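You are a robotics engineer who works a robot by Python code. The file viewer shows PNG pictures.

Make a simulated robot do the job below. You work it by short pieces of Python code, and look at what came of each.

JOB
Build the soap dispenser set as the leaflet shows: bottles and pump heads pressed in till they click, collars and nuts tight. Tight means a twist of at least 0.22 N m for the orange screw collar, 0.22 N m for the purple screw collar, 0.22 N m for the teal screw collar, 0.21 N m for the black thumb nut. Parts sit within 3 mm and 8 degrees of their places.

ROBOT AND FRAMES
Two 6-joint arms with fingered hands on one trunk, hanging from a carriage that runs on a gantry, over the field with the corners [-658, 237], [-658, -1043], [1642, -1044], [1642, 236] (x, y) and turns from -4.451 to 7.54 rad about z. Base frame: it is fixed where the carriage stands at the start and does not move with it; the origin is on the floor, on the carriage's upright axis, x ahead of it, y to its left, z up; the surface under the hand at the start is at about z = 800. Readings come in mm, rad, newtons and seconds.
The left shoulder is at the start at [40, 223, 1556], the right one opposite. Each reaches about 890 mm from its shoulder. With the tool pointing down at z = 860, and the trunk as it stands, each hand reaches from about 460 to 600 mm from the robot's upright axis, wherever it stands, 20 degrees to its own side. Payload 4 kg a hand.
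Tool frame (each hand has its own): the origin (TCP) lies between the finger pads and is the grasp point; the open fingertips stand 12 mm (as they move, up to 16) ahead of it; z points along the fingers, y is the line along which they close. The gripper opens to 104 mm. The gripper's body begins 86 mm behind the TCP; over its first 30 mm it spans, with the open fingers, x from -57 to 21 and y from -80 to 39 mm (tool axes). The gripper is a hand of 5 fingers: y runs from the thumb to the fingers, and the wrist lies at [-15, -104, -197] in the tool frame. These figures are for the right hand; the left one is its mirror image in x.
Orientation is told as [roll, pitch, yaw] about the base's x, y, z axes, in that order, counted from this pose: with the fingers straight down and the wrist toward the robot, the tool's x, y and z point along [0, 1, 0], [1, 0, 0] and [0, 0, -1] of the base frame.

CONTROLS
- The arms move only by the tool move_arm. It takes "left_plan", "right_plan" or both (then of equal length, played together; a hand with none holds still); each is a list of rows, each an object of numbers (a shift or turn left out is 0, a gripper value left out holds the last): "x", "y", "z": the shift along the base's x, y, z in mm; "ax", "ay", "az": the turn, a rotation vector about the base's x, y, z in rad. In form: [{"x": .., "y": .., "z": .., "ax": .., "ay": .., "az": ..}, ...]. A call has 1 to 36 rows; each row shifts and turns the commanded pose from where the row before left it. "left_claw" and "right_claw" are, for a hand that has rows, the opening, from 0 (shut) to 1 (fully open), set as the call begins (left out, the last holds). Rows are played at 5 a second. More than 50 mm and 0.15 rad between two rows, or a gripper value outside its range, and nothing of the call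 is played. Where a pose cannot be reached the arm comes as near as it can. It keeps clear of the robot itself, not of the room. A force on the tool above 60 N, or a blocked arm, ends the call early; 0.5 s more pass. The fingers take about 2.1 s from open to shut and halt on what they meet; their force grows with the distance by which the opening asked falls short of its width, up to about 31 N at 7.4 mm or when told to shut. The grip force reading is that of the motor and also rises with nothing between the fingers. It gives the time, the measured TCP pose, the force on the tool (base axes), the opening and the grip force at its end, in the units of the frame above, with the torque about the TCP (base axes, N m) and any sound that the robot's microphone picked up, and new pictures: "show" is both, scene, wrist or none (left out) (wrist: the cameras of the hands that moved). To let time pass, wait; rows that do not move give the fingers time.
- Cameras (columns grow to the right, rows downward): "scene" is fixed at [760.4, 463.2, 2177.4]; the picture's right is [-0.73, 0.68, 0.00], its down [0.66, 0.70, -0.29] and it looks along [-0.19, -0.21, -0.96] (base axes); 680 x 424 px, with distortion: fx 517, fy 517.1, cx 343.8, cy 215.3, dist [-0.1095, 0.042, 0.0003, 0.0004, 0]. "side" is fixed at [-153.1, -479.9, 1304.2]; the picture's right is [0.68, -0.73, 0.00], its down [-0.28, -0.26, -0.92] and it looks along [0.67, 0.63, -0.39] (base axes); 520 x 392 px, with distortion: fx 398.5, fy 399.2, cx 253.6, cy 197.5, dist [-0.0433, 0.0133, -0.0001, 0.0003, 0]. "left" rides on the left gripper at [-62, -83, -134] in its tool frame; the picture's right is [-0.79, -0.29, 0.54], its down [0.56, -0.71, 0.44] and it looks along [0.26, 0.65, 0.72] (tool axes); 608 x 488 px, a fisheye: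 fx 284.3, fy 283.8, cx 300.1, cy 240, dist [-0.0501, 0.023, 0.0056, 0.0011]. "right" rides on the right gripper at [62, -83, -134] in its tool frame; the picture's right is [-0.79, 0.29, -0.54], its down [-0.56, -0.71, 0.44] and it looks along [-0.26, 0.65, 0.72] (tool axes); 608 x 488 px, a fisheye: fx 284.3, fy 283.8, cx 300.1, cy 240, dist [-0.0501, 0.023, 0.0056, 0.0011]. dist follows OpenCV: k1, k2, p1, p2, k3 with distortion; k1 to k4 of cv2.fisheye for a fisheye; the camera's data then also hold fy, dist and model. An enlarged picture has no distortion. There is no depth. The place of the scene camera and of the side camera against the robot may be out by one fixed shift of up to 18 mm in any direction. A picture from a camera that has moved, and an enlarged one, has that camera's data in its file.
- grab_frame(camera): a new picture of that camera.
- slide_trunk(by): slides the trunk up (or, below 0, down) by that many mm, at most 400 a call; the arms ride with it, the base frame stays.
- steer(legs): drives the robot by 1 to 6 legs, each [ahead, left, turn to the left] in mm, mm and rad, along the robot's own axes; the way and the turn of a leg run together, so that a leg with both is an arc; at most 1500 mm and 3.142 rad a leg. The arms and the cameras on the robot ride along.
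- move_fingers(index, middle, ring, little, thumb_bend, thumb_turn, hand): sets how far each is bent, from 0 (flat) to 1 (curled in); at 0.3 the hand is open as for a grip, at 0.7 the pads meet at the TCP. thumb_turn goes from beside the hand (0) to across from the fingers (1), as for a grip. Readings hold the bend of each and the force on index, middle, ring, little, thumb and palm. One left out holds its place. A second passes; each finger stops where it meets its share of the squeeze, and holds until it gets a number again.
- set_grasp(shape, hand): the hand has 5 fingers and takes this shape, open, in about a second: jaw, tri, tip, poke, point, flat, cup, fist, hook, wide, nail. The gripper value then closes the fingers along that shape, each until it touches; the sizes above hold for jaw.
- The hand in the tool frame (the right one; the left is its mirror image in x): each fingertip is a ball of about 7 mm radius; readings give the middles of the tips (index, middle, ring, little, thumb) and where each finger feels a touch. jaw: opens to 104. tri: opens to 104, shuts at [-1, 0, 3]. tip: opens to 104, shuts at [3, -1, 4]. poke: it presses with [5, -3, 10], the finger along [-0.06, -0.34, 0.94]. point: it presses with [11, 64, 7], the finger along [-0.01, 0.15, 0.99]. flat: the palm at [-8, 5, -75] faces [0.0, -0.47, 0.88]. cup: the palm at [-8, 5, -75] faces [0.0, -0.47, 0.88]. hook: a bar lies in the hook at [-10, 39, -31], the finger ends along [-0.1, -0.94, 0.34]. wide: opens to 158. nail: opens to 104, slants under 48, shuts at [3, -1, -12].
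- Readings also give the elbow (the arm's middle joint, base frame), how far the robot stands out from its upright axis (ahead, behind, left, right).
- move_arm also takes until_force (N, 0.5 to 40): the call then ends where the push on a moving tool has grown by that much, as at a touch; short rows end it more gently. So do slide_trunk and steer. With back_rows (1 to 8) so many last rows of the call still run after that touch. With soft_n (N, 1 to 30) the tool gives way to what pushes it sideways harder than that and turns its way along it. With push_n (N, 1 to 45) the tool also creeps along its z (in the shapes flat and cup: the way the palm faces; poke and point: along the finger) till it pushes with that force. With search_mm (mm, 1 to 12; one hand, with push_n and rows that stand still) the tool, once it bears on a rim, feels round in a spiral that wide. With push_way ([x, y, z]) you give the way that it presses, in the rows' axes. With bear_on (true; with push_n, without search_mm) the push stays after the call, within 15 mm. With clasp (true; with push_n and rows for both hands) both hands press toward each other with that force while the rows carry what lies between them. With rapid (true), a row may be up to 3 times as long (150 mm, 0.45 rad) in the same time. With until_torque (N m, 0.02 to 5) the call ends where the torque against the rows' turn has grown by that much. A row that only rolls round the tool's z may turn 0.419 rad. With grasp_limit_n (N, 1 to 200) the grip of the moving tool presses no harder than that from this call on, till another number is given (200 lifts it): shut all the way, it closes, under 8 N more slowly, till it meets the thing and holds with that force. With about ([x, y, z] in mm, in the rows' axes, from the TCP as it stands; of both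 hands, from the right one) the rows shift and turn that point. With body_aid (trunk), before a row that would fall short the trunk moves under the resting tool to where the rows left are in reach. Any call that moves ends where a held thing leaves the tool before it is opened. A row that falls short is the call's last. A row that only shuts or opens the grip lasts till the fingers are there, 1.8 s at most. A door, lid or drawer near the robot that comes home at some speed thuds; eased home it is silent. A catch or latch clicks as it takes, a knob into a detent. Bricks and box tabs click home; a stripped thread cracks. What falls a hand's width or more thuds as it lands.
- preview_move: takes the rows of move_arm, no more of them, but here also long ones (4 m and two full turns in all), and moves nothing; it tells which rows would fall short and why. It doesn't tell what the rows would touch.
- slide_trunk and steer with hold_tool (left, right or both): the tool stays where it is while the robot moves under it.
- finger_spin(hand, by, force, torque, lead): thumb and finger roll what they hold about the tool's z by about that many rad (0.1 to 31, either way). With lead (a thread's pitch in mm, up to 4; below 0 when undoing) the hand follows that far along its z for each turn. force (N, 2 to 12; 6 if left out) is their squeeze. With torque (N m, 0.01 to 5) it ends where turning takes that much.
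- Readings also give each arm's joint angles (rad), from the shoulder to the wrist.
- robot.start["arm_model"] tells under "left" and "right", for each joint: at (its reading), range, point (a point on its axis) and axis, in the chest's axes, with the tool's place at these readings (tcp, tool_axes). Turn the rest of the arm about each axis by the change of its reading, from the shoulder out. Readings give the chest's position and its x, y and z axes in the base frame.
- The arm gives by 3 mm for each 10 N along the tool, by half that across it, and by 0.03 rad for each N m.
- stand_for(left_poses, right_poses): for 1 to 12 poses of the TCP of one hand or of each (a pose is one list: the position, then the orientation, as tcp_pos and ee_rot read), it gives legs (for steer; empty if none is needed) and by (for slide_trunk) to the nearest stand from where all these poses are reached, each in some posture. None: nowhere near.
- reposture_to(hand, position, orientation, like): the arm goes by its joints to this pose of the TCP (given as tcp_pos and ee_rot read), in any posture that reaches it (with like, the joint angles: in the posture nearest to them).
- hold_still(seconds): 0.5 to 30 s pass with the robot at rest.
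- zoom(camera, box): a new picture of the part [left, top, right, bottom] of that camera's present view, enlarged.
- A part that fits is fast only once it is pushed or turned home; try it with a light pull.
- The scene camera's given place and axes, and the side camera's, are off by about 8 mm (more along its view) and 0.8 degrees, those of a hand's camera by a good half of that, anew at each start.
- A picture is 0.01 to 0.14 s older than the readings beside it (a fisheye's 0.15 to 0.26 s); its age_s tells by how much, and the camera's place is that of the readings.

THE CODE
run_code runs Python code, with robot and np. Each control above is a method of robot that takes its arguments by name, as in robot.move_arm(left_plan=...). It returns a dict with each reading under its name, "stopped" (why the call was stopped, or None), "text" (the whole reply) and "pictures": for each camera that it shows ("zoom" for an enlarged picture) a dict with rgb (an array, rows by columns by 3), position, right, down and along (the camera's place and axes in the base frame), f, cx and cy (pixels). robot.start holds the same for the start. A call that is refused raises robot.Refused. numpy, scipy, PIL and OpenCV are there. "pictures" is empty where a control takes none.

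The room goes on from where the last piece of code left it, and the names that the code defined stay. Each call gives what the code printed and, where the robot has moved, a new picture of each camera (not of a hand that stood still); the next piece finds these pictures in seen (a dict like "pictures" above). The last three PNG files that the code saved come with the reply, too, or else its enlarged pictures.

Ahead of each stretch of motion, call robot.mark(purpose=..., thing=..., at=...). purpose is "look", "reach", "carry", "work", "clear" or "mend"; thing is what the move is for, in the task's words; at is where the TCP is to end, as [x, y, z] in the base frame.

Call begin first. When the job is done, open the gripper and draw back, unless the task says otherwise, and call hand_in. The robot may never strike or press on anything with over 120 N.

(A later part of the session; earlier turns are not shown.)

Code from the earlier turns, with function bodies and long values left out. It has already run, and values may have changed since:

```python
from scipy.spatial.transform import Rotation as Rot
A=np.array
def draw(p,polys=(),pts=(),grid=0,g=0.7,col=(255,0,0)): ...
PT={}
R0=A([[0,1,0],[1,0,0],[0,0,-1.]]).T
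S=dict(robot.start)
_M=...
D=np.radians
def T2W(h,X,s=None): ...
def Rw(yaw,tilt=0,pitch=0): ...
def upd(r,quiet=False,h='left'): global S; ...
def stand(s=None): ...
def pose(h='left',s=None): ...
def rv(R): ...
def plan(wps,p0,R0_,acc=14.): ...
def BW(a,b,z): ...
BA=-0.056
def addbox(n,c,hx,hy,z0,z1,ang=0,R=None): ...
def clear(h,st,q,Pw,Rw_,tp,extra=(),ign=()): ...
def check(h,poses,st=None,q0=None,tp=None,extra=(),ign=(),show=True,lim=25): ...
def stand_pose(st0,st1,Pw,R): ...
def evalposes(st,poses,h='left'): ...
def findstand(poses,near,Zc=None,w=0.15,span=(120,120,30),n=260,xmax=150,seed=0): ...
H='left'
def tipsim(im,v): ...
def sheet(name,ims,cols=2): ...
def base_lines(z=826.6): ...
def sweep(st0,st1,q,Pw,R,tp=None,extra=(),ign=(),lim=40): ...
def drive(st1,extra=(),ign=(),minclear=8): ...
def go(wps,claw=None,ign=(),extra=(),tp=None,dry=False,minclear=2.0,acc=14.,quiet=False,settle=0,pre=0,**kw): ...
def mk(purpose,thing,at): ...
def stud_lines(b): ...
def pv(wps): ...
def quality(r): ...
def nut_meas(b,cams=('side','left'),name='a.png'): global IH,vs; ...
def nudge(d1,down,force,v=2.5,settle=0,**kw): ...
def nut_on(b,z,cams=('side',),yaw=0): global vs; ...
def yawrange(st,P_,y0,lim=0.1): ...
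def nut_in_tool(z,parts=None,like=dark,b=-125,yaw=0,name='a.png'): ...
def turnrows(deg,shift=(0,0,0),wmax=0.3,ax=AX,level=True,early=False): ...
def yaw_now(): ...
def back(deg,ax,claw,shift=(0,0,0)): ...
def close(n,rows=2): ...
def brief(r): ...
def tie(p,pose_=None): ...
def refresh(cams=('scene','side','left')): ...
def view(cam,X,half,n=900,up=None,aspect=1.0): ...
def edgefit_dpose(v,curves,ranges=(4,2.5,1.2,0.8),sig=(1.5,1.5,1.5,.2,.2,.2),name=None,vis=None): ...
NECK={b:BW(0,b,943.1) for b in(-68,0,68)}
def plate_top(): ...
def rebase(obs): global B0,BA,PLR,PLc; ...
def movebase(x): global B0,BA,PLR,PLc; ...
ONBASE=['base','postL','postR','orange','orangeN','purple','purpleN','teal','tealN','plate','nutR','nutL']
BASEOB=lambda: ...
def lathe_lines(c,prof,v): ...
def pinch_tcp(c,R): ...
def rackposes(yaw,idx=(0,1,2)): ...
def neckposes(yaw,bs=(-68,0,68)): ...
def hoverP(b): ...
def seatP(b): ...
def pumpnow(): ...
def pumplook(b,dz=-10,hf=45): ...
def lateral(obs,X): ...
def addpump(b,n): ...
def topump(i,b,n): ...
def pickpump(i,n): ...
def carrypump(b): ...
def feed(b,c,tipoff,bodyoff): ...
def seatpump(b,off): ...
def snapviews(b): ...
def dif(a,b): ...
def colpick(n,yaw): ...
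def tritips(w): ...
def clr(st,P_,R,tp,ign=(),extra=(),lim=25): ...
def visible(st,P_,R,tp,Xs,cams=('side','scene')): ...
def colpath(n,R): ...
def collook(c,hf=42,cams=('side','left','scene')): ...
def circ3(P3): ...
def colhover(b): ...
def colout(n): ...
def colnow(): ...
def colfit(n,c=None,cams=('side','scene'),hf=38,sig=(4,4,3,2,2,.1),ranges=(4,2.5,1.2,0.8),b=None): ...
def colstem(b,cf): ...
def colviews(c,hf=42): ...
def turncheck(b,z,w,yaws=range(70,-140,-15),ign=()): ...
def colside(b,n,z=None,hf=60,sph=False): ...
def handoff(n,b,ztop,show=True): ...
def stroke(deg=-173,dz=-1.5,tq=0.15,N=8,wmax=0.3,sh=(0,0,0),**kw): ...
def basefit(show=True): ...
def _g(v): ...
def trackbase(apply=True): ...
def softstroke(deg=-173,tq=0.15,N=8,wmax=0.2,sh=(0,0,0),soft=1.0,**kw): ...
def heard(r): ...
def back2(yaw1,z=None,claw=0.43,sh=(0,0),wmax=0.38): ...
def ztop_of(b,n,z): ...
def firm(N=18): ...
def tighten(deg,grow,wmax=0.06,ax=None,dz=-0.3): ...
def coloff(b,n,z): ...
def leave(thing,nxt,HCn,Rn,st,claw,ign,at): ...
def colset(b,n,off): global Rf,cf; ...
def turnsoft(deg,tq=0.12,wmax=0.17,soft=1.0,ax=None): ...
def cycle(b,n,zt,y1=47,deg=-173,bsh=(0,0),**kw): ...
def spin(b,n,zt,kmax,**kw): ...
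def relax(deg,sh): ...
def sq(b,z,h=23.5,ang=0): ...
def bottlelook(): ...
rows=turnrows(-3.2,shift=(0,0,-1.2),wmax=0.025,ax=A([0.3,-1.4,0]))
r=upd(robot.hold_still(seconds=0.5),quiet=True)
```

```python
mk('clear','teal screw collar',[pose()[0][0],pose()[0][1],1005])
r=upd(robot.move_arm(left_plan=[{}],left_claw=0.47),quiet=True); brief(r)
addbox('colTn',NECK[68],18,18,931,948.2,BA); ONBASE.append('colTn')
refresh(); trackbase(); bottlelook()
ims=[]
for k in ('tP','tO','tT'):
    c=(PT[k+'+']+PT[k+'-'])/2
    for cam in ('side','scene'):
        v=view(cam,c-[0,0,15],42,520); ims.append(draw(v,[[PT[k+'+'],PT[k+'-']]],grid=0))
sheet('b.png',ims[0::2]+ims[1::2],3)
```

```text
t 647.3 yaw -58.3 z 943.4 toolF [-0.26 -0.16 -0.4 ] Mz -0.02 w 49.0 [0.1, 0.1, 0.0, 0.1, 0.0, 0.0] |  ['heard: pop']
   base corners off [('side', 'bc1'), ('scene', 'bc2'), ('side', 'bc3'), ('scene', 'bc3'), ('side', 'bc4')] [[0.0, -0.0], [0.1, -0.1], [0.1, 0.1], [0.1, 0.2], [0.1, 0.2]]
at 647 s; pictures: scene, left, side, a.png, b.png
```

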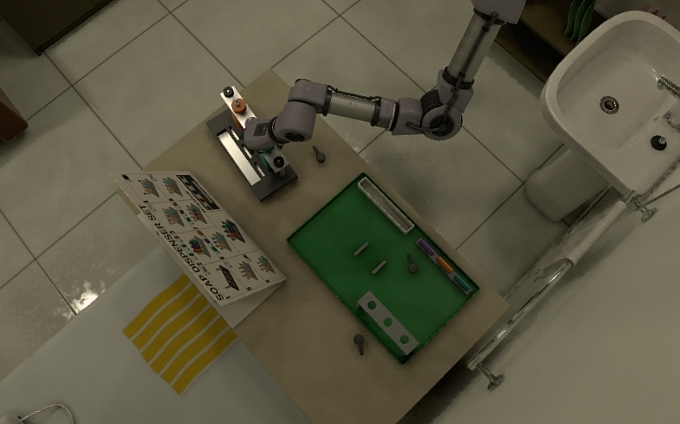

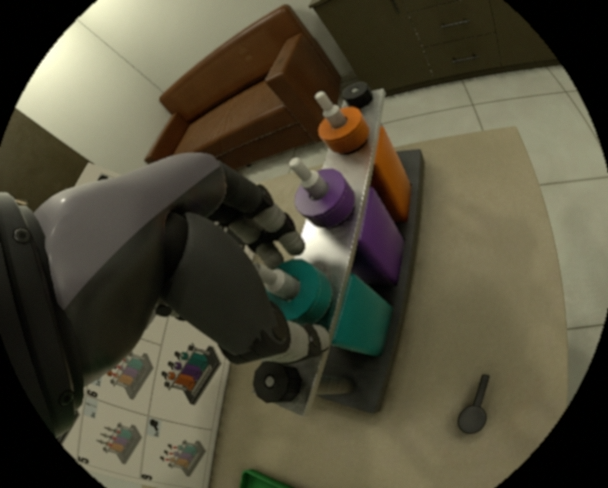

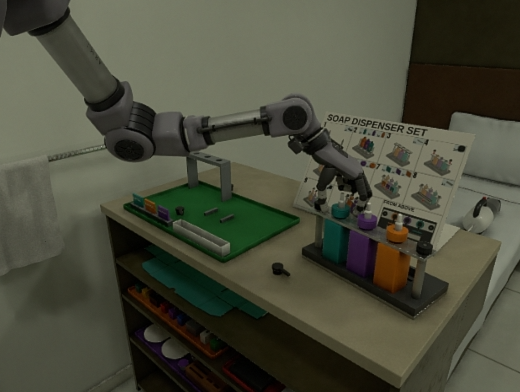

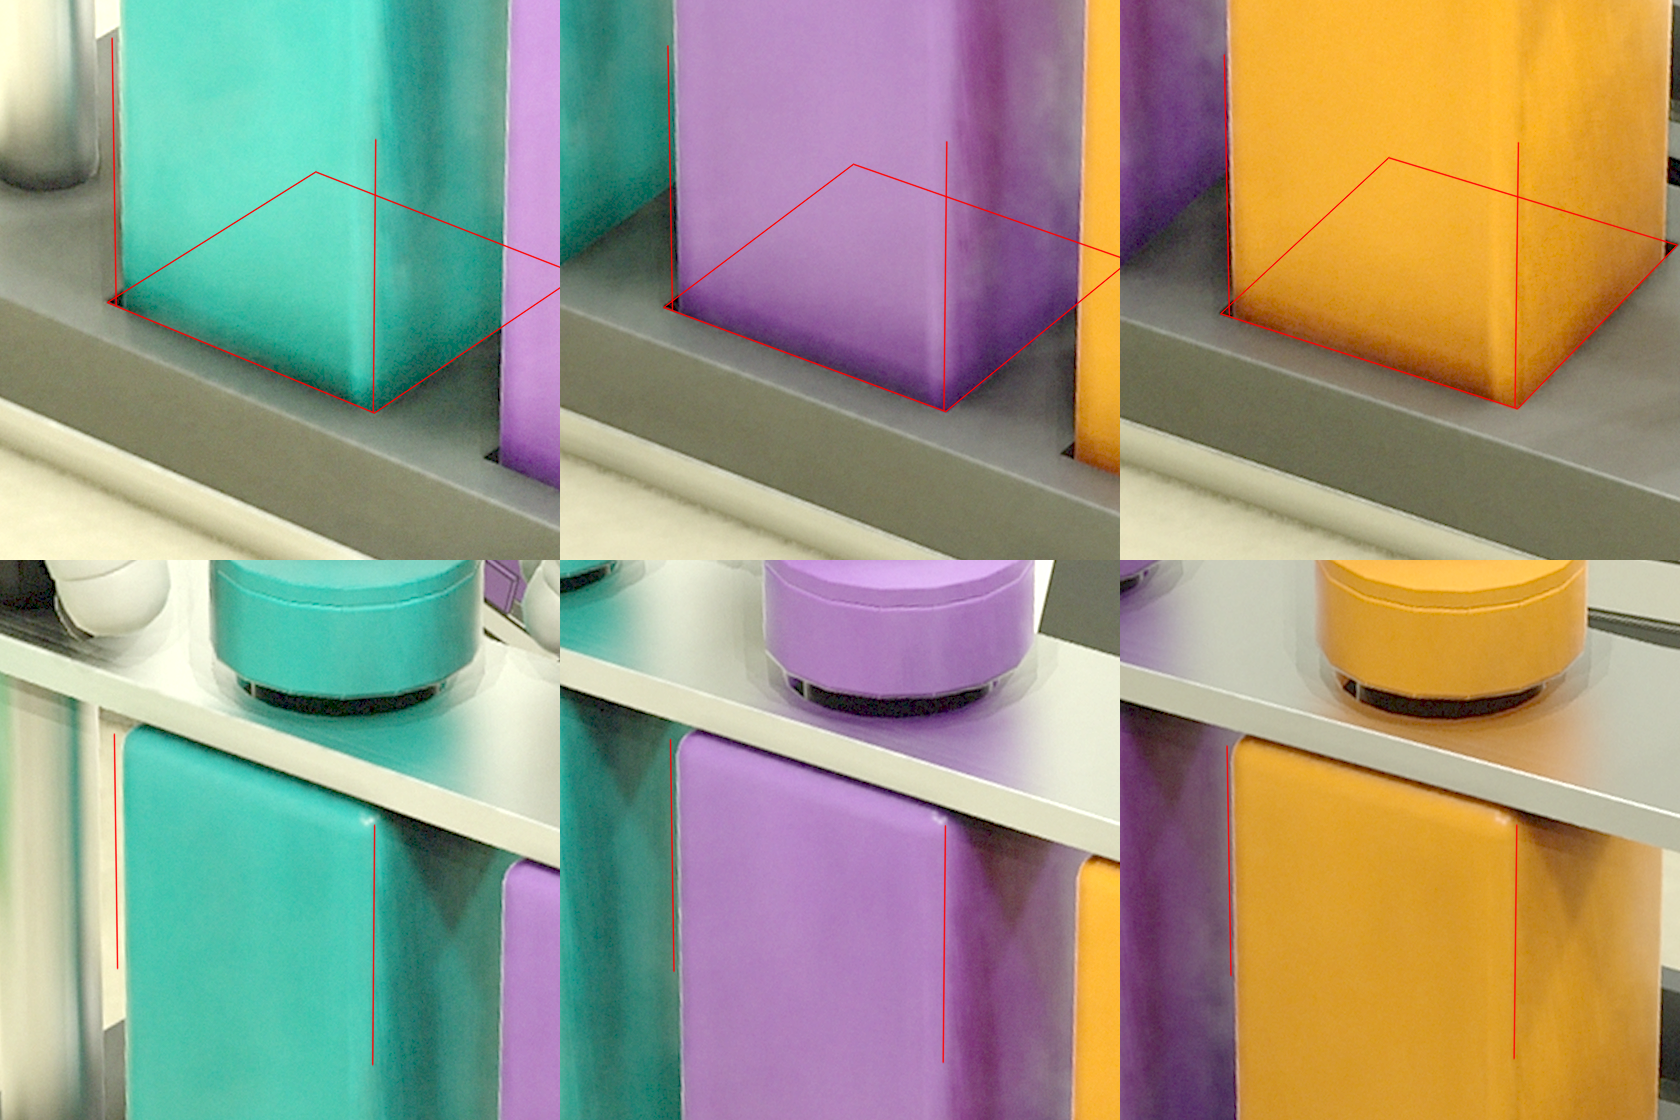

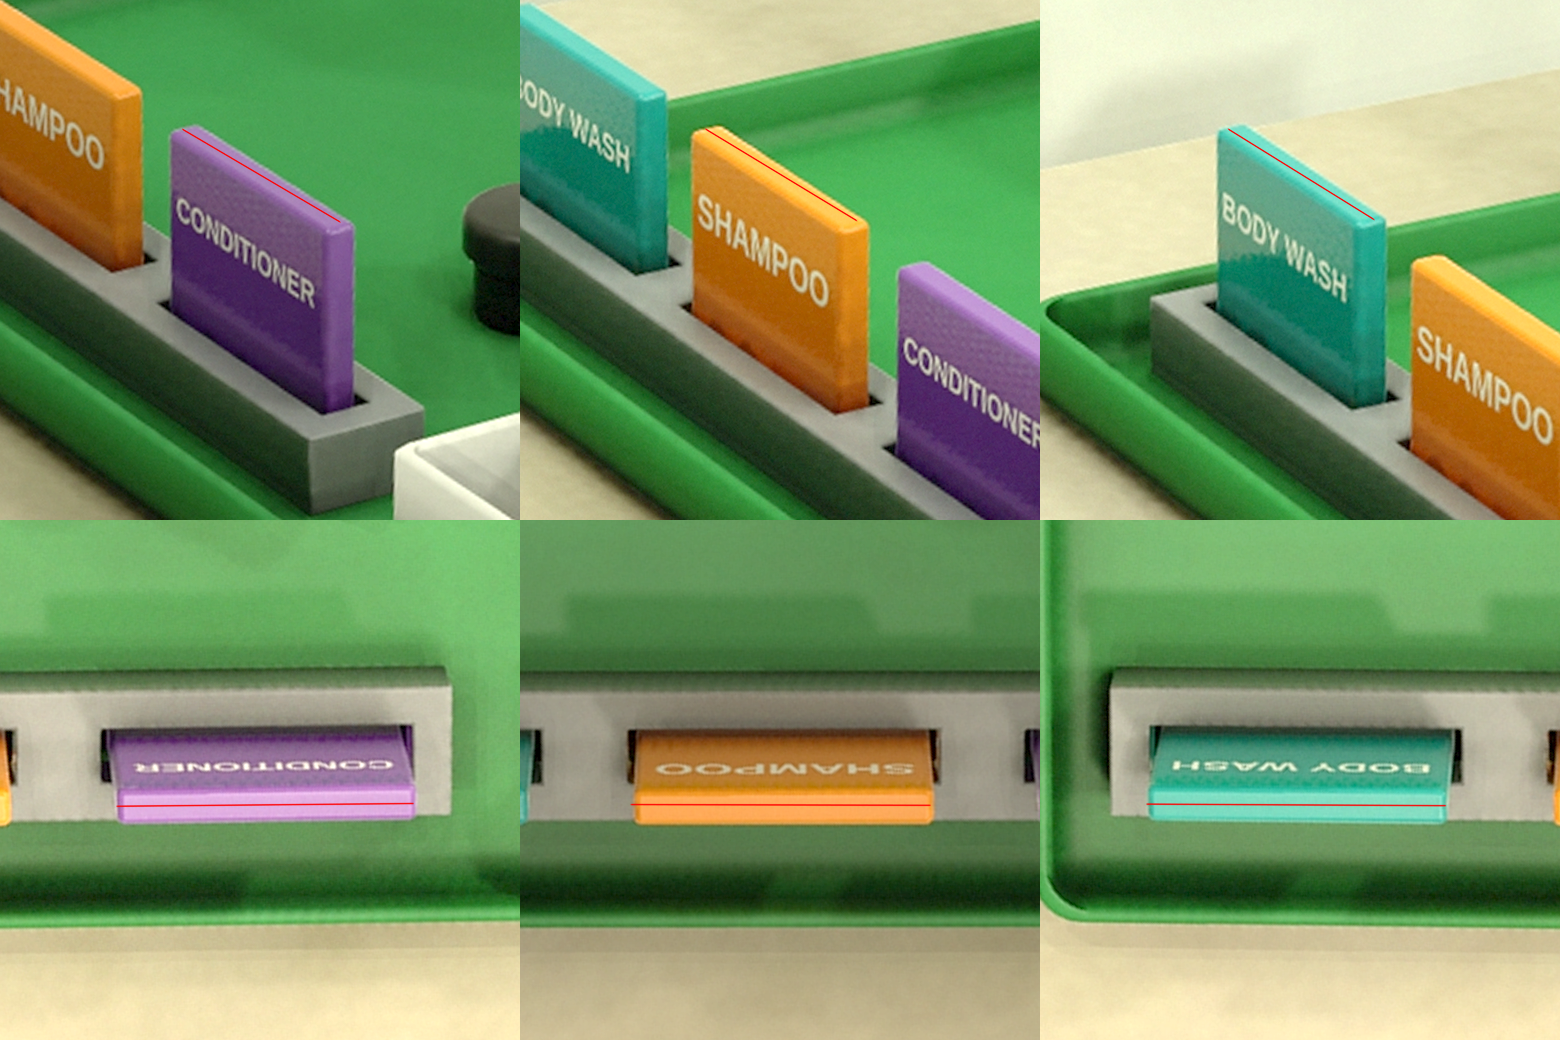

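```python
mk('mend','teal bottle',pose()[0]-[0,0,2])
ih=handoff('teal',68,948.1,show=False); sh=0.7*(pose()[1]@(ih-A([0.0,-1.8,0]))); print(sh)
r=upd(robot.move_arm(left_plan=[dict(x=float(sh[0]),y=float(sh[1]),z=0.5),{}],left_claw=0.0,grasp_limit_n=8),quiet=True); brief(r); print(r['left_force'])
r=upd(robot.move_arm(left_plan=[dict(z=-0.7,az=0.008)]*4+[{}]*2),quiet=True); brief(r); print(r['left_tcp_pos'],r.get('left_mean force'))
e=coloff(68,'teal',948.1)
```

```text
collar in hand [ 0.71 -1.22 -4.71] -> shift hand by [-0.04 -0.1 ]
[ 0.63 -0.08  3.3 ]
t 648.8 yaw -59.0 z 943.4 toolF [ 0.58  0.58 -0.4 ] Mz 0.0 w 31.5 [3.4, 3.5, 0.0, 0.0, 7.0, 0.1] |  []
[0.8, -0.2, 0.4]
t 650.2 yaw -57.5 z 941.0 toolF [-1.08 -1.85 -4.3 ] Mz -0.05 w 30.6 [3.5, 3.3, 0.0, 0.0, 8.5, 0.0] |  ['heard: snap']
[529.8, -86.6, 941.0] [-2.52, 1.23, 4.55]
    side 79 pts, median |e| 0.13 mean 0.07
    scene 22 pts, median |e| 0.07 mean 0.01
   fit [529.75 -86.68 948.18] rpy [-0.01  1.5  -0.  ] change [-0.16 -0.37  0.08 -0.01  1.5  -0.  ]
   off [ 0.05 -0.37  0.08]
at 650 s; pictures: scene, left, side, a.png
```

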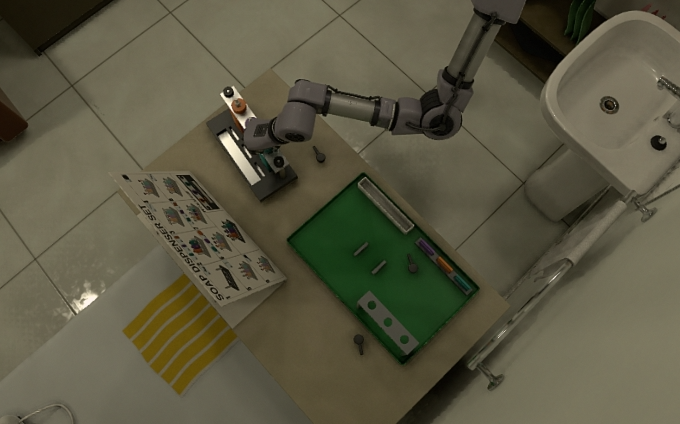

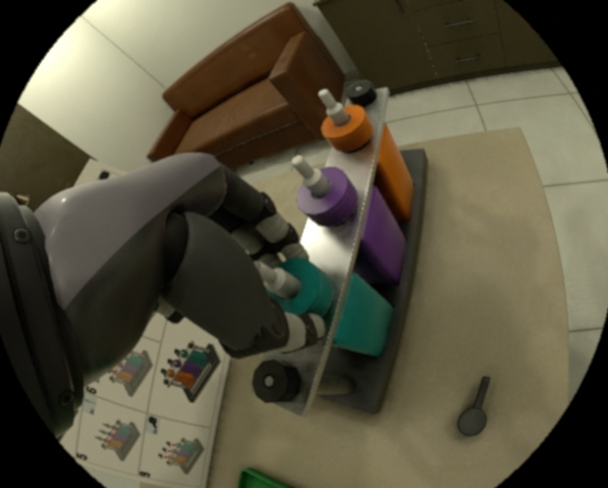

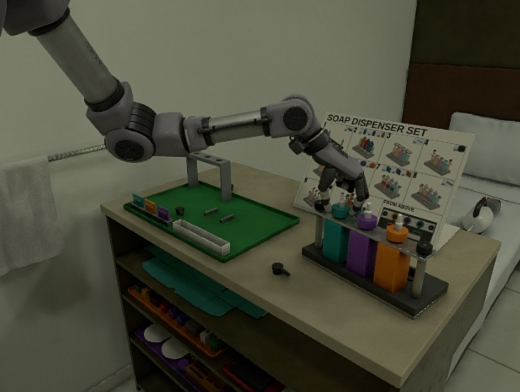

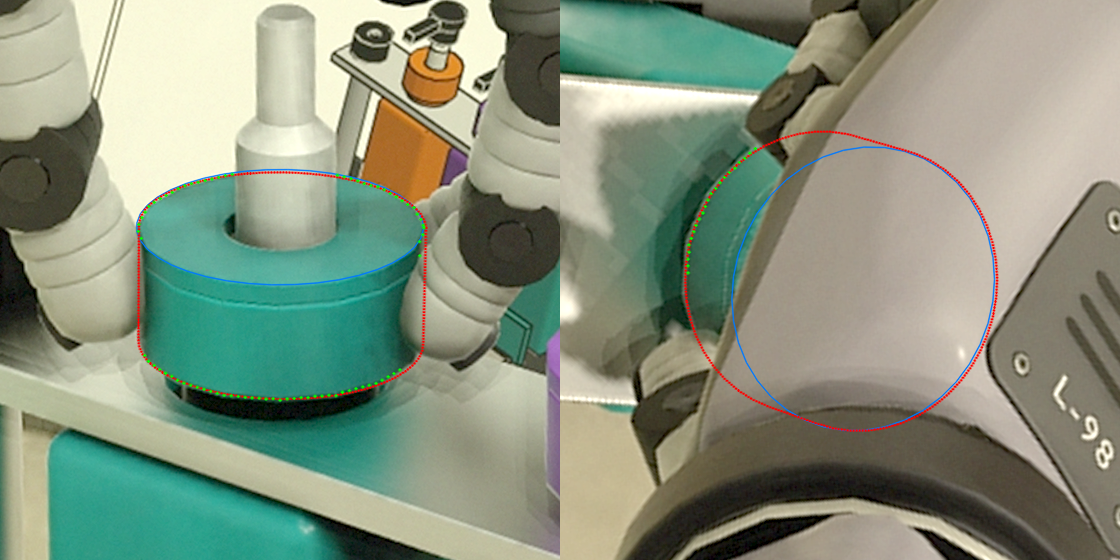

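```python
r=upd(robot.move_arm(left_plan=[dict(x=-0.8,y=0.4)]+[{}]*3),quiet=True); brief(r); print(r['left_tcp_pos'],r.get('left_mean force'))
if np.linalg.norm(r['left_mean force'][:2])<1.6 and not heard(r):
    mk('clear','teal screw collar',[pose()[0][0],pose()[0][1],1005])
    r=upd(robot.move_arm(left_plan=[{}],left_claw=0.47),quiet=True); brief(r)
```

```text
t 651.1 yaw -57.5 z 941.1 toolF [-1.15 -1.55 -2.6 ] Mz -0.02 w 30.8 [3.5, 3.6, 0.0, 0.0, 7.9, 0.0] |  []
[529.6, -86.6, 941.1] [-1.6, 0.69, 3.41]
at 651 s; pictures: scene, side
```

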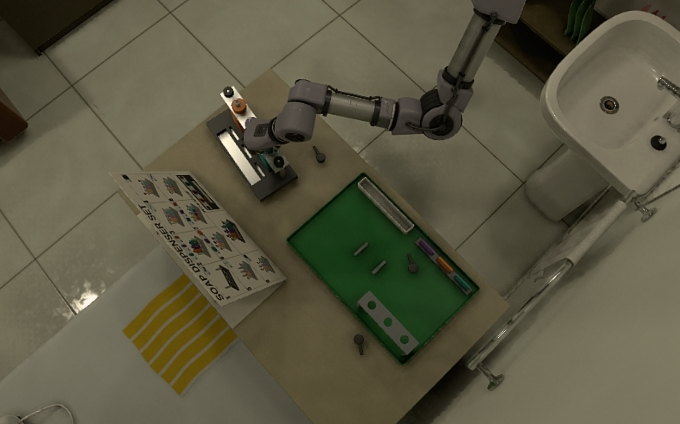

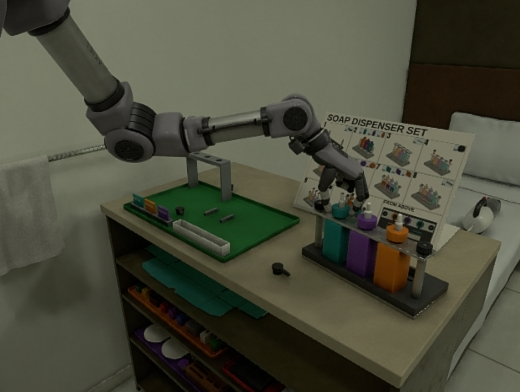

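```python
r=upd(robot.move_arm(left_plan=[dict(x=-0.9,y=0.4)]+[{}]*3),quiet=True); brief(r); print(r['left_tcp_pos'],r.get('left_mean force'))
if np.linalg.norm(r['left_mean force'][:2])<1.6 and not heard(r):
    mk('clear','teal screw collar',[pose()[0][0],pose()[0][1],1005])
    r=upd(robot.move_arm(left_plan=[{}],left_claw=0.47),quiet=True); brief(r)
refresh(); trackbase()
# the slots and the tiles, for the next step
ims=[]
for b in (-68,0,68):
    v=view('scene',BW(50,b,826.6),45,540); ims.append(draw(v,base_lines(),g=0.5))
v=view('scene',BW(70,0,826.6),120,810,aspect=1.0); 
sheet('a.png',ims,3); sheet('b.png',[draw(v,base_lines(),g=0.5)])
```

```text
t 652.0 yaw -57.4 z 941.9 toolF [ 0.16 -0.6  -3.3 ] Mz -0.02 w 29.9 [3.6, 3.8, 0.0, 0.1, 7.1, 0.0] |  []
[529.6, -85.4, 941.9] [-1.05, 0.37, 4.37]
t 653.6 yaw -57.4 z 939.8 toolF [-0.31 -0.44  0.2 ] Mz 0.01 w 48.7 [0.0, 0.1, 0.0, 0.0, 0.0, 0.0] |  []
   base corners off [('side', 'bc1'), ('scene', 'bc2'), ('side', 'bc3'), ('scene', 'bc3'), ('side', 'bc4')] [[0.2, -0.1], [0.1, -0.1], [0.1, 0.1], [0.1, 0.2], [0.1, 0.2]]
at 654 s; pictures: scene, left, side, a.png, b.png
```

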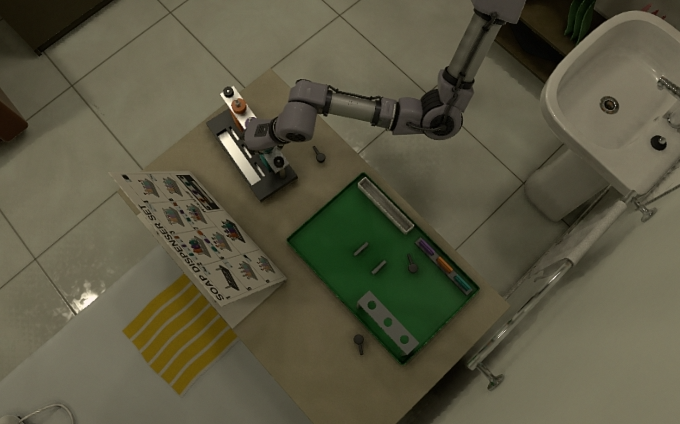

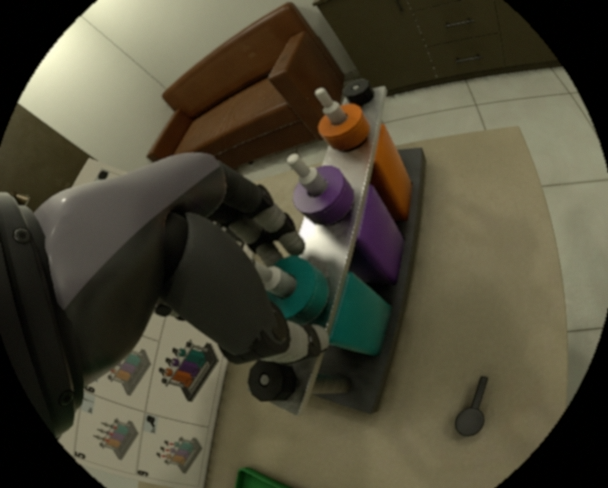

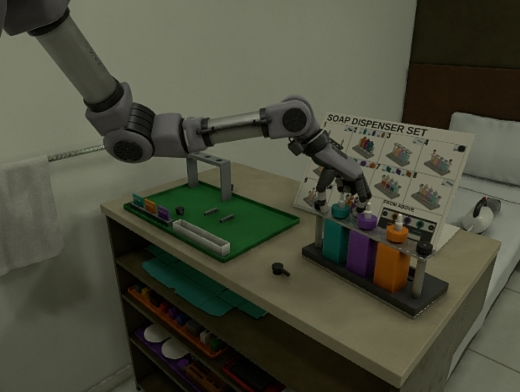

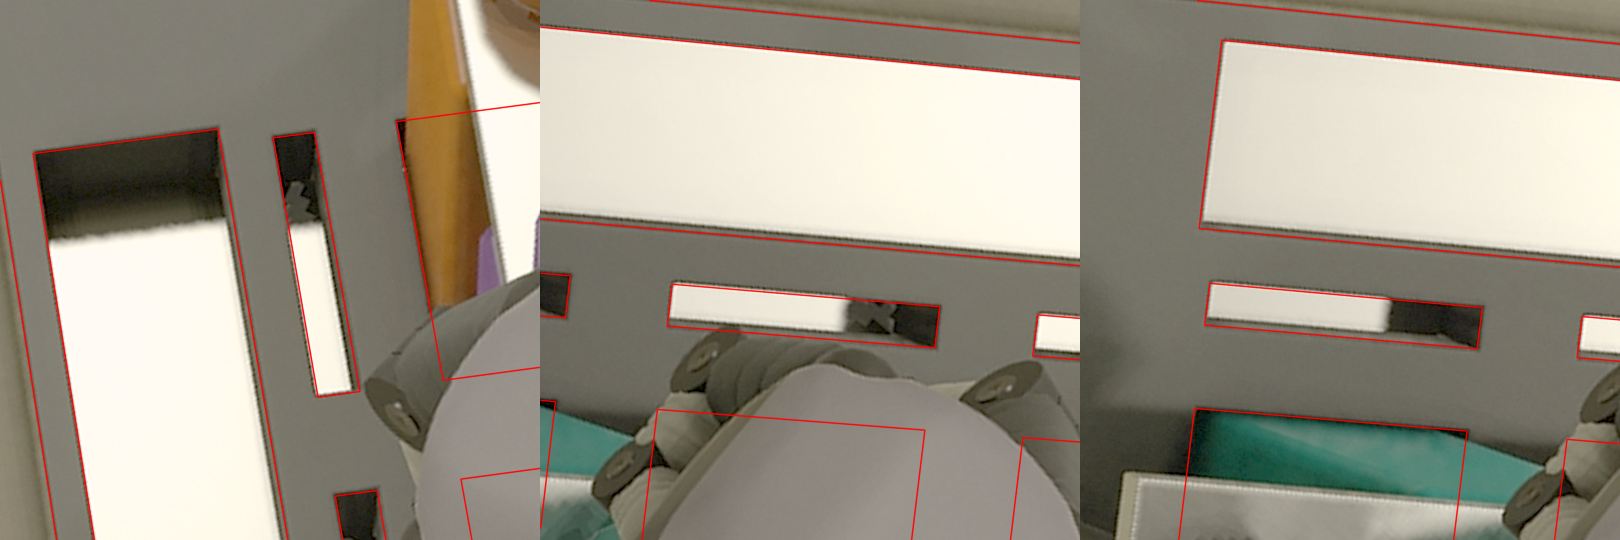

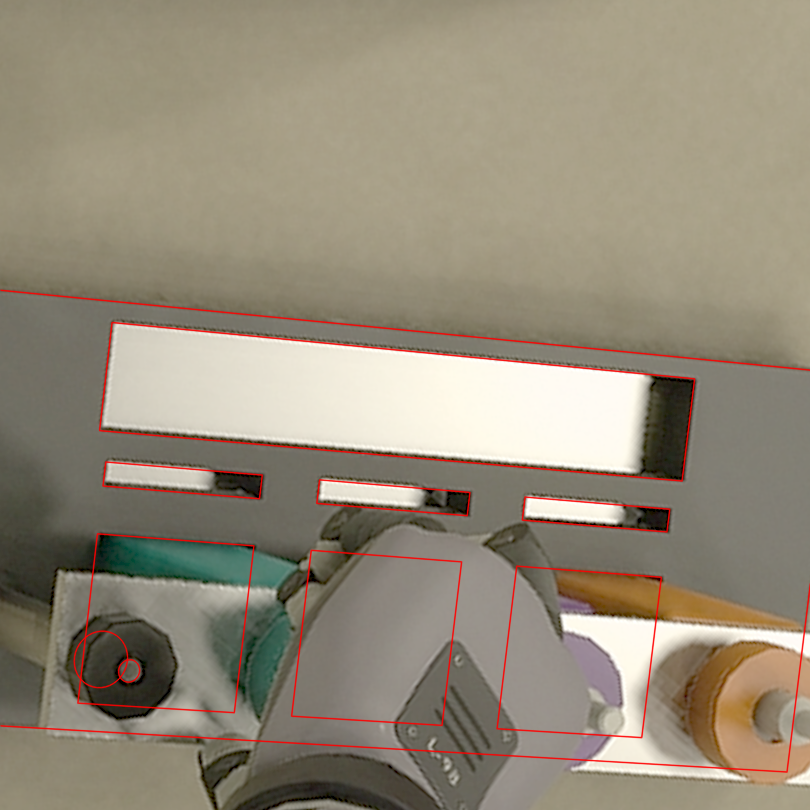

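```python
TIPI,TIPT=A([-8.6,28.5,3.8]),A([0,-28.5,3.0])
GC=(TIPI+TIPT)/2+[0,-0.5,0]; gy=(TIPI-TIPT)/np.linalg.norm(TIPI-TIPT); gx=np.cross(gy,[0,0,1.]); gx/=np.linalg.norm(gx); GR=np.c_[gx,gy,np.cross(gx,gy)]
def tilepose(c,yaw,tilt):
    """TCP pose that puts the pinch centre at c, the pinch line along yaw, leaning by tilt about it"""
    R=Rw(yaw,tilt)@GR.T; return A(c,float)-R@GC,R
def tiptips(w): return A([[-8.6-0.05*(w-43),w/2+7,3.8],[9.6,-3.5,-47.6],[26,-7,-55],[42.5,-9.8,-61],[0,-w/2-7,3.0]])
TILE={k:np.r_[(PT[k+'+'][:2]+PT[k+'-'][:2])/2,849.5] for k in ('tP','tO','tT')}; print(TILE)
SLOT={'tO':-68,'tP':0,'tT':68}; BAd=np.degrees(BA)
def placeposes(yaw,tilt,bs=(-68,0,68),zs=(848,885)): return [tilepose(BW(42.2,b,z),yaw,tilt) for b in bs for z in zs]
def pickposes(yaw,tilt): return [tilepose(TILE[k]+[0,0,dz],yaw,tilt) for k in TILE for dz in (-5,40)]
for nm,yaw,tilts in (('A',BAd-90,(-20,-25,-30)),('B',BAd+90,(30,35,40))):
    for tl in tilts:
        P_,R=tilepose(BW(42.2,0,848),yaw,tl); print(nm,tl,'wrist',np.round(P_+R@A([15,-104,-197])),'cam',np.round(P_+R@A([-62,-83,-134])))
        out={}
        for b in (-68,0,68):
            for z in (848,870,890):
                P_,R=tilepose(BW(42.2,b,z),yaw,tl)
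                for n,(d,w) in clear(H,stand(),A(S['left_joint angles']),P_,R,tiptips(50),(),('table',)).items():
                    if w not in('fore','upper') and d<22 and (n not in out or d<out[n][0]): out[n]=(round(float(d),1),w,b,z)
        print('   ',out)
```

```text
{'tP': array([391.82, 380.84, 849.5 ]), 'tO': array([392.27, 446.04, 849.5 ]), 'tT': array([391.94, 510.69, 849.5 ])}
A -20 wrist [ 648.  -61. 1034.] cam [ 554.  -83. 1000.]
    {'base': (13.4, 'hand27', -68, 848), 'orange': (11.9, 'hand27', -68, 890), 'purple': (11.9, 'hand27', 0, 890), 'pumpP': (17.4, 'hand0', -68, 848), 'plate': (18.6, 'hand28', 68, 890), 'teal': (11.9, 'hand27', 68, 890), 'pumpT': (17.4, 'hand0', 0, 848)}
A -25 wrist [ 663.  -64. 1027.] cam [ 567.  -84. 1001.]
    {'base': (13.5, 'hand27', 68, 848), 'orange': (11.9, 'hand27', -68, 890), 'purple': (11.9, 'hand27', 0, 890), 'plate': (20.7, 'hand28', -68, 890), 'teal': (11.9, 'hand27', 68, 890)}
A -30 wrist [ 678.  -66. 1018.] cam [ 580.  -86. 1001.]
    {'base': (13.5, 'hand27', 68, 848), 'orange': (11.9, 'hand27', -68, 890), 'purple': (11.9, 'hand27', 0, 890), 'teal': (11.9, 'hand27', 68, 890)}
B 30 wrist [ 644. -279. 1022.] cam [ 680. -250.  931.]
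    {'base': (13.0, 'hand27', -68, 848), 'orange': (-10.2, 'hand25', -68, 848), 'orangeN': (0.3, 'hand25', -68, 848), 'purple': (-10.2, 'hand25', 0, 848), 'plate': (-6.4, 'hand25', -68, 848), 'pumpO': (6.3, 'hand25', -68, 890), 'colOn': (-4.7, 'hand25', -68, 870), 'purpleN': (0.3, 'hand25', 0, 848), 'teal': (-10.2, 'hand25', 68, 848), 'pumpP': (6.3, 'hand25', 0, 890), 'colPn': (-4.7, 'hand25', 0, 870), 'tealN': (0.3, 'hand25', 68, 848), 'pumpT': (6.3, 'hand25', 68, 890), 'colTn': (-4.7, 'hand25', 68, 870)}
B 35 wrist [ 659. -281. 1013.] cam [ 687. -251.  920.]
    {'base': (13.0, 'hand27', -68, 848), 'orange': (-4.0, 'hand25', -68, 848), 'orangeN': (6.5, 'hand25', -68, 870), 'purple': (-4.0, 'hand25', 0, 848), 'plate': (-2.1, 'hand25', 68, 848), 'pumpO': (12.5, 'hand25', -68, 890), 'colOn': (1.5, 'hand25', -68, 870), 'purpleN': (6.5, 'hand25', 0, 870), 'teal': (-4.0, 'hand25', 68, 848), 'pumpP': (12.5, 'hand25', 0, 890), 'colPn': (1.5, 'hand25', 0, 870), 'tealN': (6.5, 'hand25', 68, 870), 'pumpT': (12.5, 'hand25', 68, 890), 'colTn': (1.5, 'hand25', 68, 870)}
B 40 wrist [ 673. -283. 1003.] cam [ 693. -252.  908.]
    {'base': (13.0, 'hand27', 68, 848), 'orange': (2.3, 'hand25', -68, 848), 'orangeN': (12.7, 'hand25', -68, 848), 'purple': (2.3, 'hand25', 0, 848), 'plate': (4.0, 'hand25', -68, 848), 'colOn': (7.7, 'hand25', -68, 870), 'pumpO': (18.7, 'hand25', -68, 870), 'purpleN': (12.7, 'hand25', 0, 848), 'teal': (2.3, 'hand25', 68, 848), 'colPn': (7.7, 'hand25', 0, 870), 'pumpP': (18.7, 'hand25', 0, 870), 'tealN': (12.7, 'hand25', 68, 848), 'colTn': (7.7, 'hand25', 68, 870), 'pumpT': (18.7, 'hand25', 68, 870)}
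at 654 s; pictures: none, as the robot has not moved
```

```python
TA=-25
for near in [(0,0,D(-62),1400),(-40,60,D(-55),1400)]:
    st=findstand(placeposes(BAd-90,TA),near,w=0.15,n=200)
for near in [(-150,0,D(-10),1400),(-60,-60,D(-10),1400),(0,-100,D(-20),1400)]:
    st=findstand(pickposes(90,TA),near,w=0.15,n=200)
for tl in (-15,0):
    st=findstand(pickposes(90,tl),(-60,-60,D(-10),1400),w=0.15,n=120)
```

```text
stand [   0.    0.  -62. 1400.] [0.45 0.52 0.46 0.49 0.43 0.42]
stand [  38.   36.  -55. 1400.] [0.48 0.58 0.54 0.6  0.54 0.58]
stand [-150.    0.  -10. 1400.] [0.56 0.58 0.6  0.6  0.6  0.6 ]
stand [ -60.  -60.  -10. 1400.] [0.6  0.6  0.6  0.6  0.6  0.59]
stand [ -11.  -90.   -9. 1400.] [0.6  0.6  0.6  0.56 0.6  0.47]
stand [ -60.  -60.  -10. 1400.] [0.57 0.44 0.6  0.53 0.6  0.57]
stand [ -68.  -72.    3. 1400.] [0.45 0.4  0.58 0.46 0.46 0.56]
at 654 s; pictures: none, as the robot has not moved
```

```python
ST_T=(-15,-25,D(-19),1400); ST_S=(10,5,D(-59),1400)
print(evalposes(ST_T,pickposes(90,TA)),evalposes(ST_S,placeposes(BAd-90,TA)))
def dryseq(st,q,p0,R_,wps,tp,extra=(),ign=(),lim=25):
    ps=plan(wps,p0,R_); q,bad=check(H,ps,st=st,q0=q,tp=tp,extra=extra,ign=ign,lim=lim); return q,ps[-1]
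# present stand -> over the teal tile
Ph,Rh=tilepose(TILE['tT']+[-12,-15,60],90,TA)
pe,Re=stand_pose(ST_T,stand(),Ph,Rh); print('pre-image',pe,np.degrees(Rot.from_matrix(Re@R0.T).as_euler('xyz')))
p0,R_=pose(); lift=[(A([p0[0],p0[1],1008.]),Rw(yaw_now()),24,14),(A([p0[0]-20,p0[1]+70,1005.]),Rw(yaw_now()+25),35,25)]
q,_=dryseq(stand(),None,p0,R_,lift+[(pe,Re,42)],tritips(49),ign=('colTn','pumpT','tealN'))
sweep(stand(),ST_T,q,pe,Re,tp=tiptips(104))
```

```text
[0.5  0.5  0.38 0.29 0.26 0.06] [0.47 0.54 0.49 0.54 0.46 0.47]
pre-image [451.45 275.47 912.15] [-24.85   2.9   67.46]
left 24 rows; unreachable [21, 22, 23] margins [0.06 0.96 0.49 2.19 0.78 0.  ] min|q6| 1.02 max dq 0.23 near: {'postL': (19.4, 'hand27', 0), 'purpleN': (19.9, 'hand11', 0), 'teal': (21.1, 'hand27', 0), 'plate': (14.3, 'hand27', 0), 'nutL': (13.7, 'hand27', 0), 'pumpP': (19.3, 'hand13', 0), 'colPn': (14.5, 'hand11', 0)}
sweep [141.41  33.58   0.54] near: {}
at 654 s; pictures: none, as the robot has not moved
```

```python
for ST_T in [(-60,-60,D(-10),1400),(-50,-30,D(-8),1400)]:
    print(evalposes(ST_T,pickposes(90,TA)))
    pe,Re=stand_pose(ST_T,stand(),Ph,Rh); print('pre-image',pe,np.degrees(Rot.from_matrix(Re@R0.T).as_euler('xyz')))
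    q,_=dryseq(stand(),None,p0,R_,lift+[(pe,Re,42)],tritips(49),ign=('colTn','pumpT','tealN')); print(q)
    sweep(stand(),ST_T,q,pe,Re,tp=tiptips(104))
    Pg,Rg=tilepose(TILE['tT']+[0,0,-5],90,TA)
    q2,_=dryseq(ST_T,q,Ph,Rh,[(Pg+[0,0,22],Rg,20,12),(Pg,Rg,8)],tiptips(50),ign=('tT',),lim=40); print(q2)
print(_M['left'][3])
```

```text
[0.6  0.6  0.6  0.6  0.6  0.59]
pre-image [540.   176.68 912.15] [-24.85   2.9   58.46]
left 22 rows; unreachable [] margins [0.7  0.96 0.55 2.19 0.76 0.59] min|q6| 1.07 max dq 0.17 near: {'postL': (19.6, 'hand27', 0), 'purpleN': (20.0, 'hand11', 0), 'teal': (21.8, 'hand27', 0), 'plate': (15.0, 'hand27', 0), 'nutL': (13.9, 'hand27', 0), 'pumpP': (19.4, 'hand13', 0), 'colPn': (14.5, 'hand11', 0)}
[-0.44  0.8   0.    1.72 -0.   -1.25  2.41]
sweep [122.71 -31.25   0.69] near: {}
left 6 rows; unreachable [] margins [0.74 1.03 0.85 2.74 0.78 0.62] min|q6| 1.06 max dq 0.09 near: {'tO': (0.7, 'hand27', 5), 'holder': (17.5, 'hand27', 5), 'rim4': (23.8, 'hand11', 5), 'gtray': (31.5, 'hand27', 5), 'rim1': (30.7, 'hand27', 5), 'table': (35.5, 'hand27', 5)}
[-0.27  0.63  0.    1.41 -0.13 -1.06  2.31]
[0.6 0.6 0.6 0.6 0.6 0.6]
pre-image [517.42 136.77 912.15] [-24.85   2.9   56.46]
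left 22 rows; unreachable [] margins [0.77 0.96 0.55 2.19 0.68 0.69] min|q6| 1.11 max dq 0.16 near: {'postL': (19.5, 'hand27', 0), 'purpleN': (19.9, 'hand11', 0), 'teal': (21.5, 'hand27', 0), 'plate': (14.7, 'hand27', 0), 'nutL': (13.8, 'hand27', 0), 'pumpP': (19.4, 'hand13', 0), 'colPn': (14.5, 'hand11', 0)}
[-0.37  0.66  0.    1.77 -0.11 -1.33  2.31]
sweep [116.56  -1.66   0.73] near: {}
left 6 rows; unreachable [] margins [0.8  0.94 0.79 2.65 0.72 0.71] min|q6| 1.12 max dq 0.09 near: {'tO': (0.7, 'hand27', 5), 'holder': (17.5, 'hand27', 5), 'rim4': (23.8, 'hand11', 5), 'gtray': (31.5, 'hand27', 5), 'rim1': (30.7, 'hand27', 5), 'table': (35.5, 'hand27', 5)}
[-0.25  0.54  0.    1.48 -0.21 -1.12  2.26]
[[-1.15  2.97]
 [-0.4   2.57]
 [ 0.    0.  ]
 [ 0.03  2.51]
 [-2.86  2.86]
 [-2.01  2.01]
 [-3.    3.  ]]
at 654 s; pictures: none, as the robot has not moved
```

```python
ST_T=(-50,-30,D(-8),1400)
Ph,Rh=tilepose(TILE['tT']+[-3,-6,45],90,TA); Pg,Rg=tilepose(TILE['tT']+[0,0,-5],90,TA)
pe,Re=stand_pose(ST_T,stand(),Ph,Rh); p0,R_=pose()
lift=[(A([p0[0],p0[1],1008.]),Rw(yaw_now()),24,14),(A([p0[0]-15,p0[1]+75,1005.]),Rw(yaw_now()+28),35,25)]
ps=go(lift+[(pe,Re,42)],tp=tritips(49),ign=('colTn','pumpT','tealN'),dry=True); q,bad=check(H,ps,show=False); assert sweep(stand(),ST_T,q,pe,Re,tp=tiptips(104))>12
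r=go(lift+[(pe,Re,42)],tp=tritips(49),ign=('colTn','pumpT','tealN')); assert not r['stopped']; print(heard(r))
mk('reach','teal label tile',Pg)
r=upd(robot.set_grasp(shape='tip',hand='left')); print(S['left_fingertips'])
r=drive(ST_T); print(pose()[0]-Ph,np.degrees(rv(pose()[1]@Rh.T)))
```

```text
left 22 rows; unreachable [] margins [0.81 0.96 0.56 2.19 0.74 0.72] min|q6| 1.12 max dq 0.15 near: {'postL': (19.6, 'hand27', 0), 'purpleN': (20.0, 'hand11', 0), 'teal': (21.6, 'hand27', 0), 'plate': (14.8, 'hand27', 0), 'nutL': (13.9, 'hand27', 0), 'pumpP': (19.4, 'hand13', 0), 'colPn': (14.5, 'hand11', 0)}
sweep [116.56  -1.66   0.73] near: {'tO': (39.2, 'l:hand27', 1.0)}
left 22 rows; unreachable [] margins [0.81 0.96 0.56 2.19 0.74 0.72] min|q6| 1.12 max dq 0.15 near: {'postL': (19.6, 'hand27', 0), 'purpleN': (20.0, 'hand11', 0), 'teal': (21.6, 'hand27', 0), 'plate': (14.8, 'hand27', 0), 'nutL': (13.9, 'hand27', 0), 'pumpP': (19.4, 'hand13', 0), 'colPn': (14.5, 'hand11', 0)}
t 658.4 stop: None | tcp [529.5, 137.3, 898.0] rot [-24.8   3.2  56.6] F [-0.2, 0.5, 0.0] M [0.01, -0.02, -0.02] w 48.7 gf 0.1 [0.1, 0.1, 0.0, 0.1, 0.0, 0.0]
   >> left joints allow a turn about the tool's z of: [1.222, -1.047]
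   off target [-0.62 -0.21  0.85] [-0.2   0.25  0.09]
[]
t 659.3 stop: None | tcp [529.6, 137.0, 898.2] rot [-24.8   3.2  56.6] F [0.1, -0.8, 0.1] M [-0.03, 0.04, -0.03] w 94.4 gf 0.1 [0.1, 0.0, 0.0, 0.1, 0.0, 0.1]
[[-10.8, 57.1, 2.9], [10.1, -4.0, -44.3], [25.4, -7.1, -55.3], [41.3, -9.7, -62.1], [0.5, -58.8, 2.3]]
sweep [116.56  -1.66   0.73] near: {}
t 662.0 stop: None | tcp [377.2, 508.7, 897.4] rot [-24.7   3.3  98.9] F [0.5, -0.2, 0.7] M [-0.01, 0.0, -0.01] w 98.7 gf 0.1 [0.0, 0.0, 0.0, 0.0, 0.0, 0.1]
   stand [ -49.6  -31.2   -7.3 1401.2]
[-6.39  4.2   1.65] [-0.38  0.1   0.82]
at 662 s; pictures: scene, right, left, side
```

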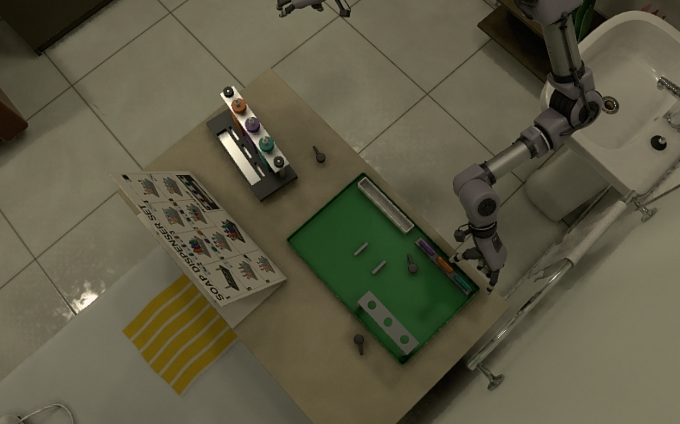

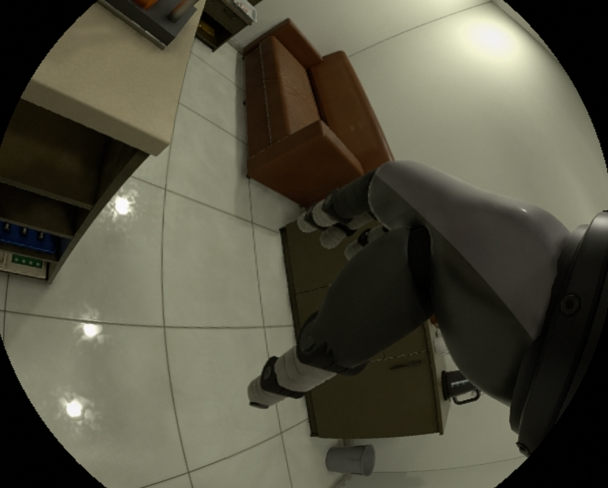

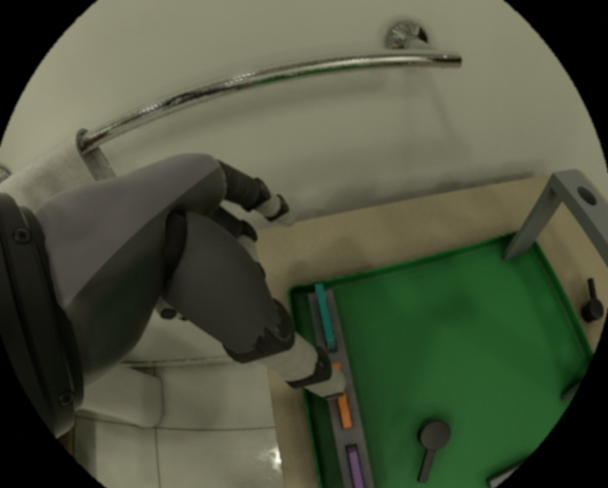

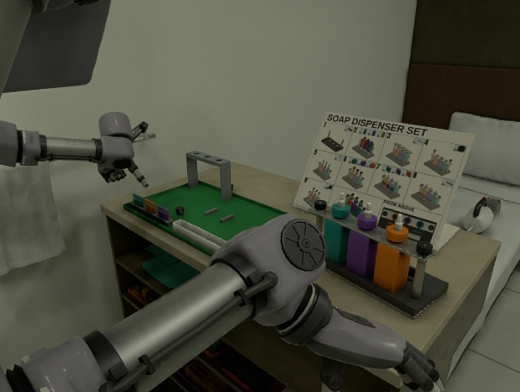

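```python
def tilebox(c,R=None,h=45.0):
    R=np.eye(3) if R is None else R
    P8=[A(c)+R@A([x,y,z]) for z in (0,-h) for x,y in ((-2.75,-23.75),(2.75,-23.75),(2.75,23.75),(-2.75,23.75))]
    return [P8[:4]+[P8[0]],P8[4:]+[P8[4]]]+[[P8[i],P8[i+4]] for i in range(4)]
def tilelook(c,polys,hf=48,dz=0):
    refresh(); ims=[]; vs={}
    for cam in ('side','scene','left'):
        v=view(cam,A(c)+[0,0,dz],hf,560); vs[cam]=v; ims.append(tipsim(draw(v,polys),v))
    sheet('a.png',ims,3); return vs
Pp,_=tilepose(TILE['tT']+[0,0,13],90,TA)
r=go([(Pp,Rg,12)],claw=0.475,tp=tiptips(75),minclear=2,settle=4)
print(S['left_fingertips'],T2W(H,A(S['left_fingertips'])[0])-TILE['tT'],T2W(H,A(S['left_fingertips'])[4])-TILE['tT'])
vs=tilelook(TILE['tT'],tilebox(TILE['tT'])[:1]+tilebox(TILE['tO'])[:1],dz=5)
```

```text
left 4 rows; unreachable [] margins [0.85 0.96 0.86 2.68 0.76 0.73] min|q6| 1.17 max dq 0.04 near: {'tO': (5.1, 'hand27', 3), 'tT': (15.9, 'hand27', 3)}
t 663.9 stop: None | tcp [386.9, 511.8, 864.3] rot [-24.9   2.8  98.3] F [0.3, -0.9, -0.3] M [0.03, -0.03, -0.01] w 49.0 gf 0.1 [0.0, 0.0, 0.0, 0.0, 0.0, 0.0]
   >> left joints allow a turn about the tool's z of: [1.047, -1.222]
   off target [0.31 1.3  0.55] [0.15 0.01 0.2 ]
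[[-8.5, 30.9, 3.2], [10.2, -3.7, -46.7], [25.4, -7.1, -55.3], [41.6, -9.8, -61.1], [-0.5, -31.8, 2.9]] [-0.55 32.99 13.99] [  1.22 -30.2   13.91]
at 664 s; pictures: scene, left, side, a.png
```

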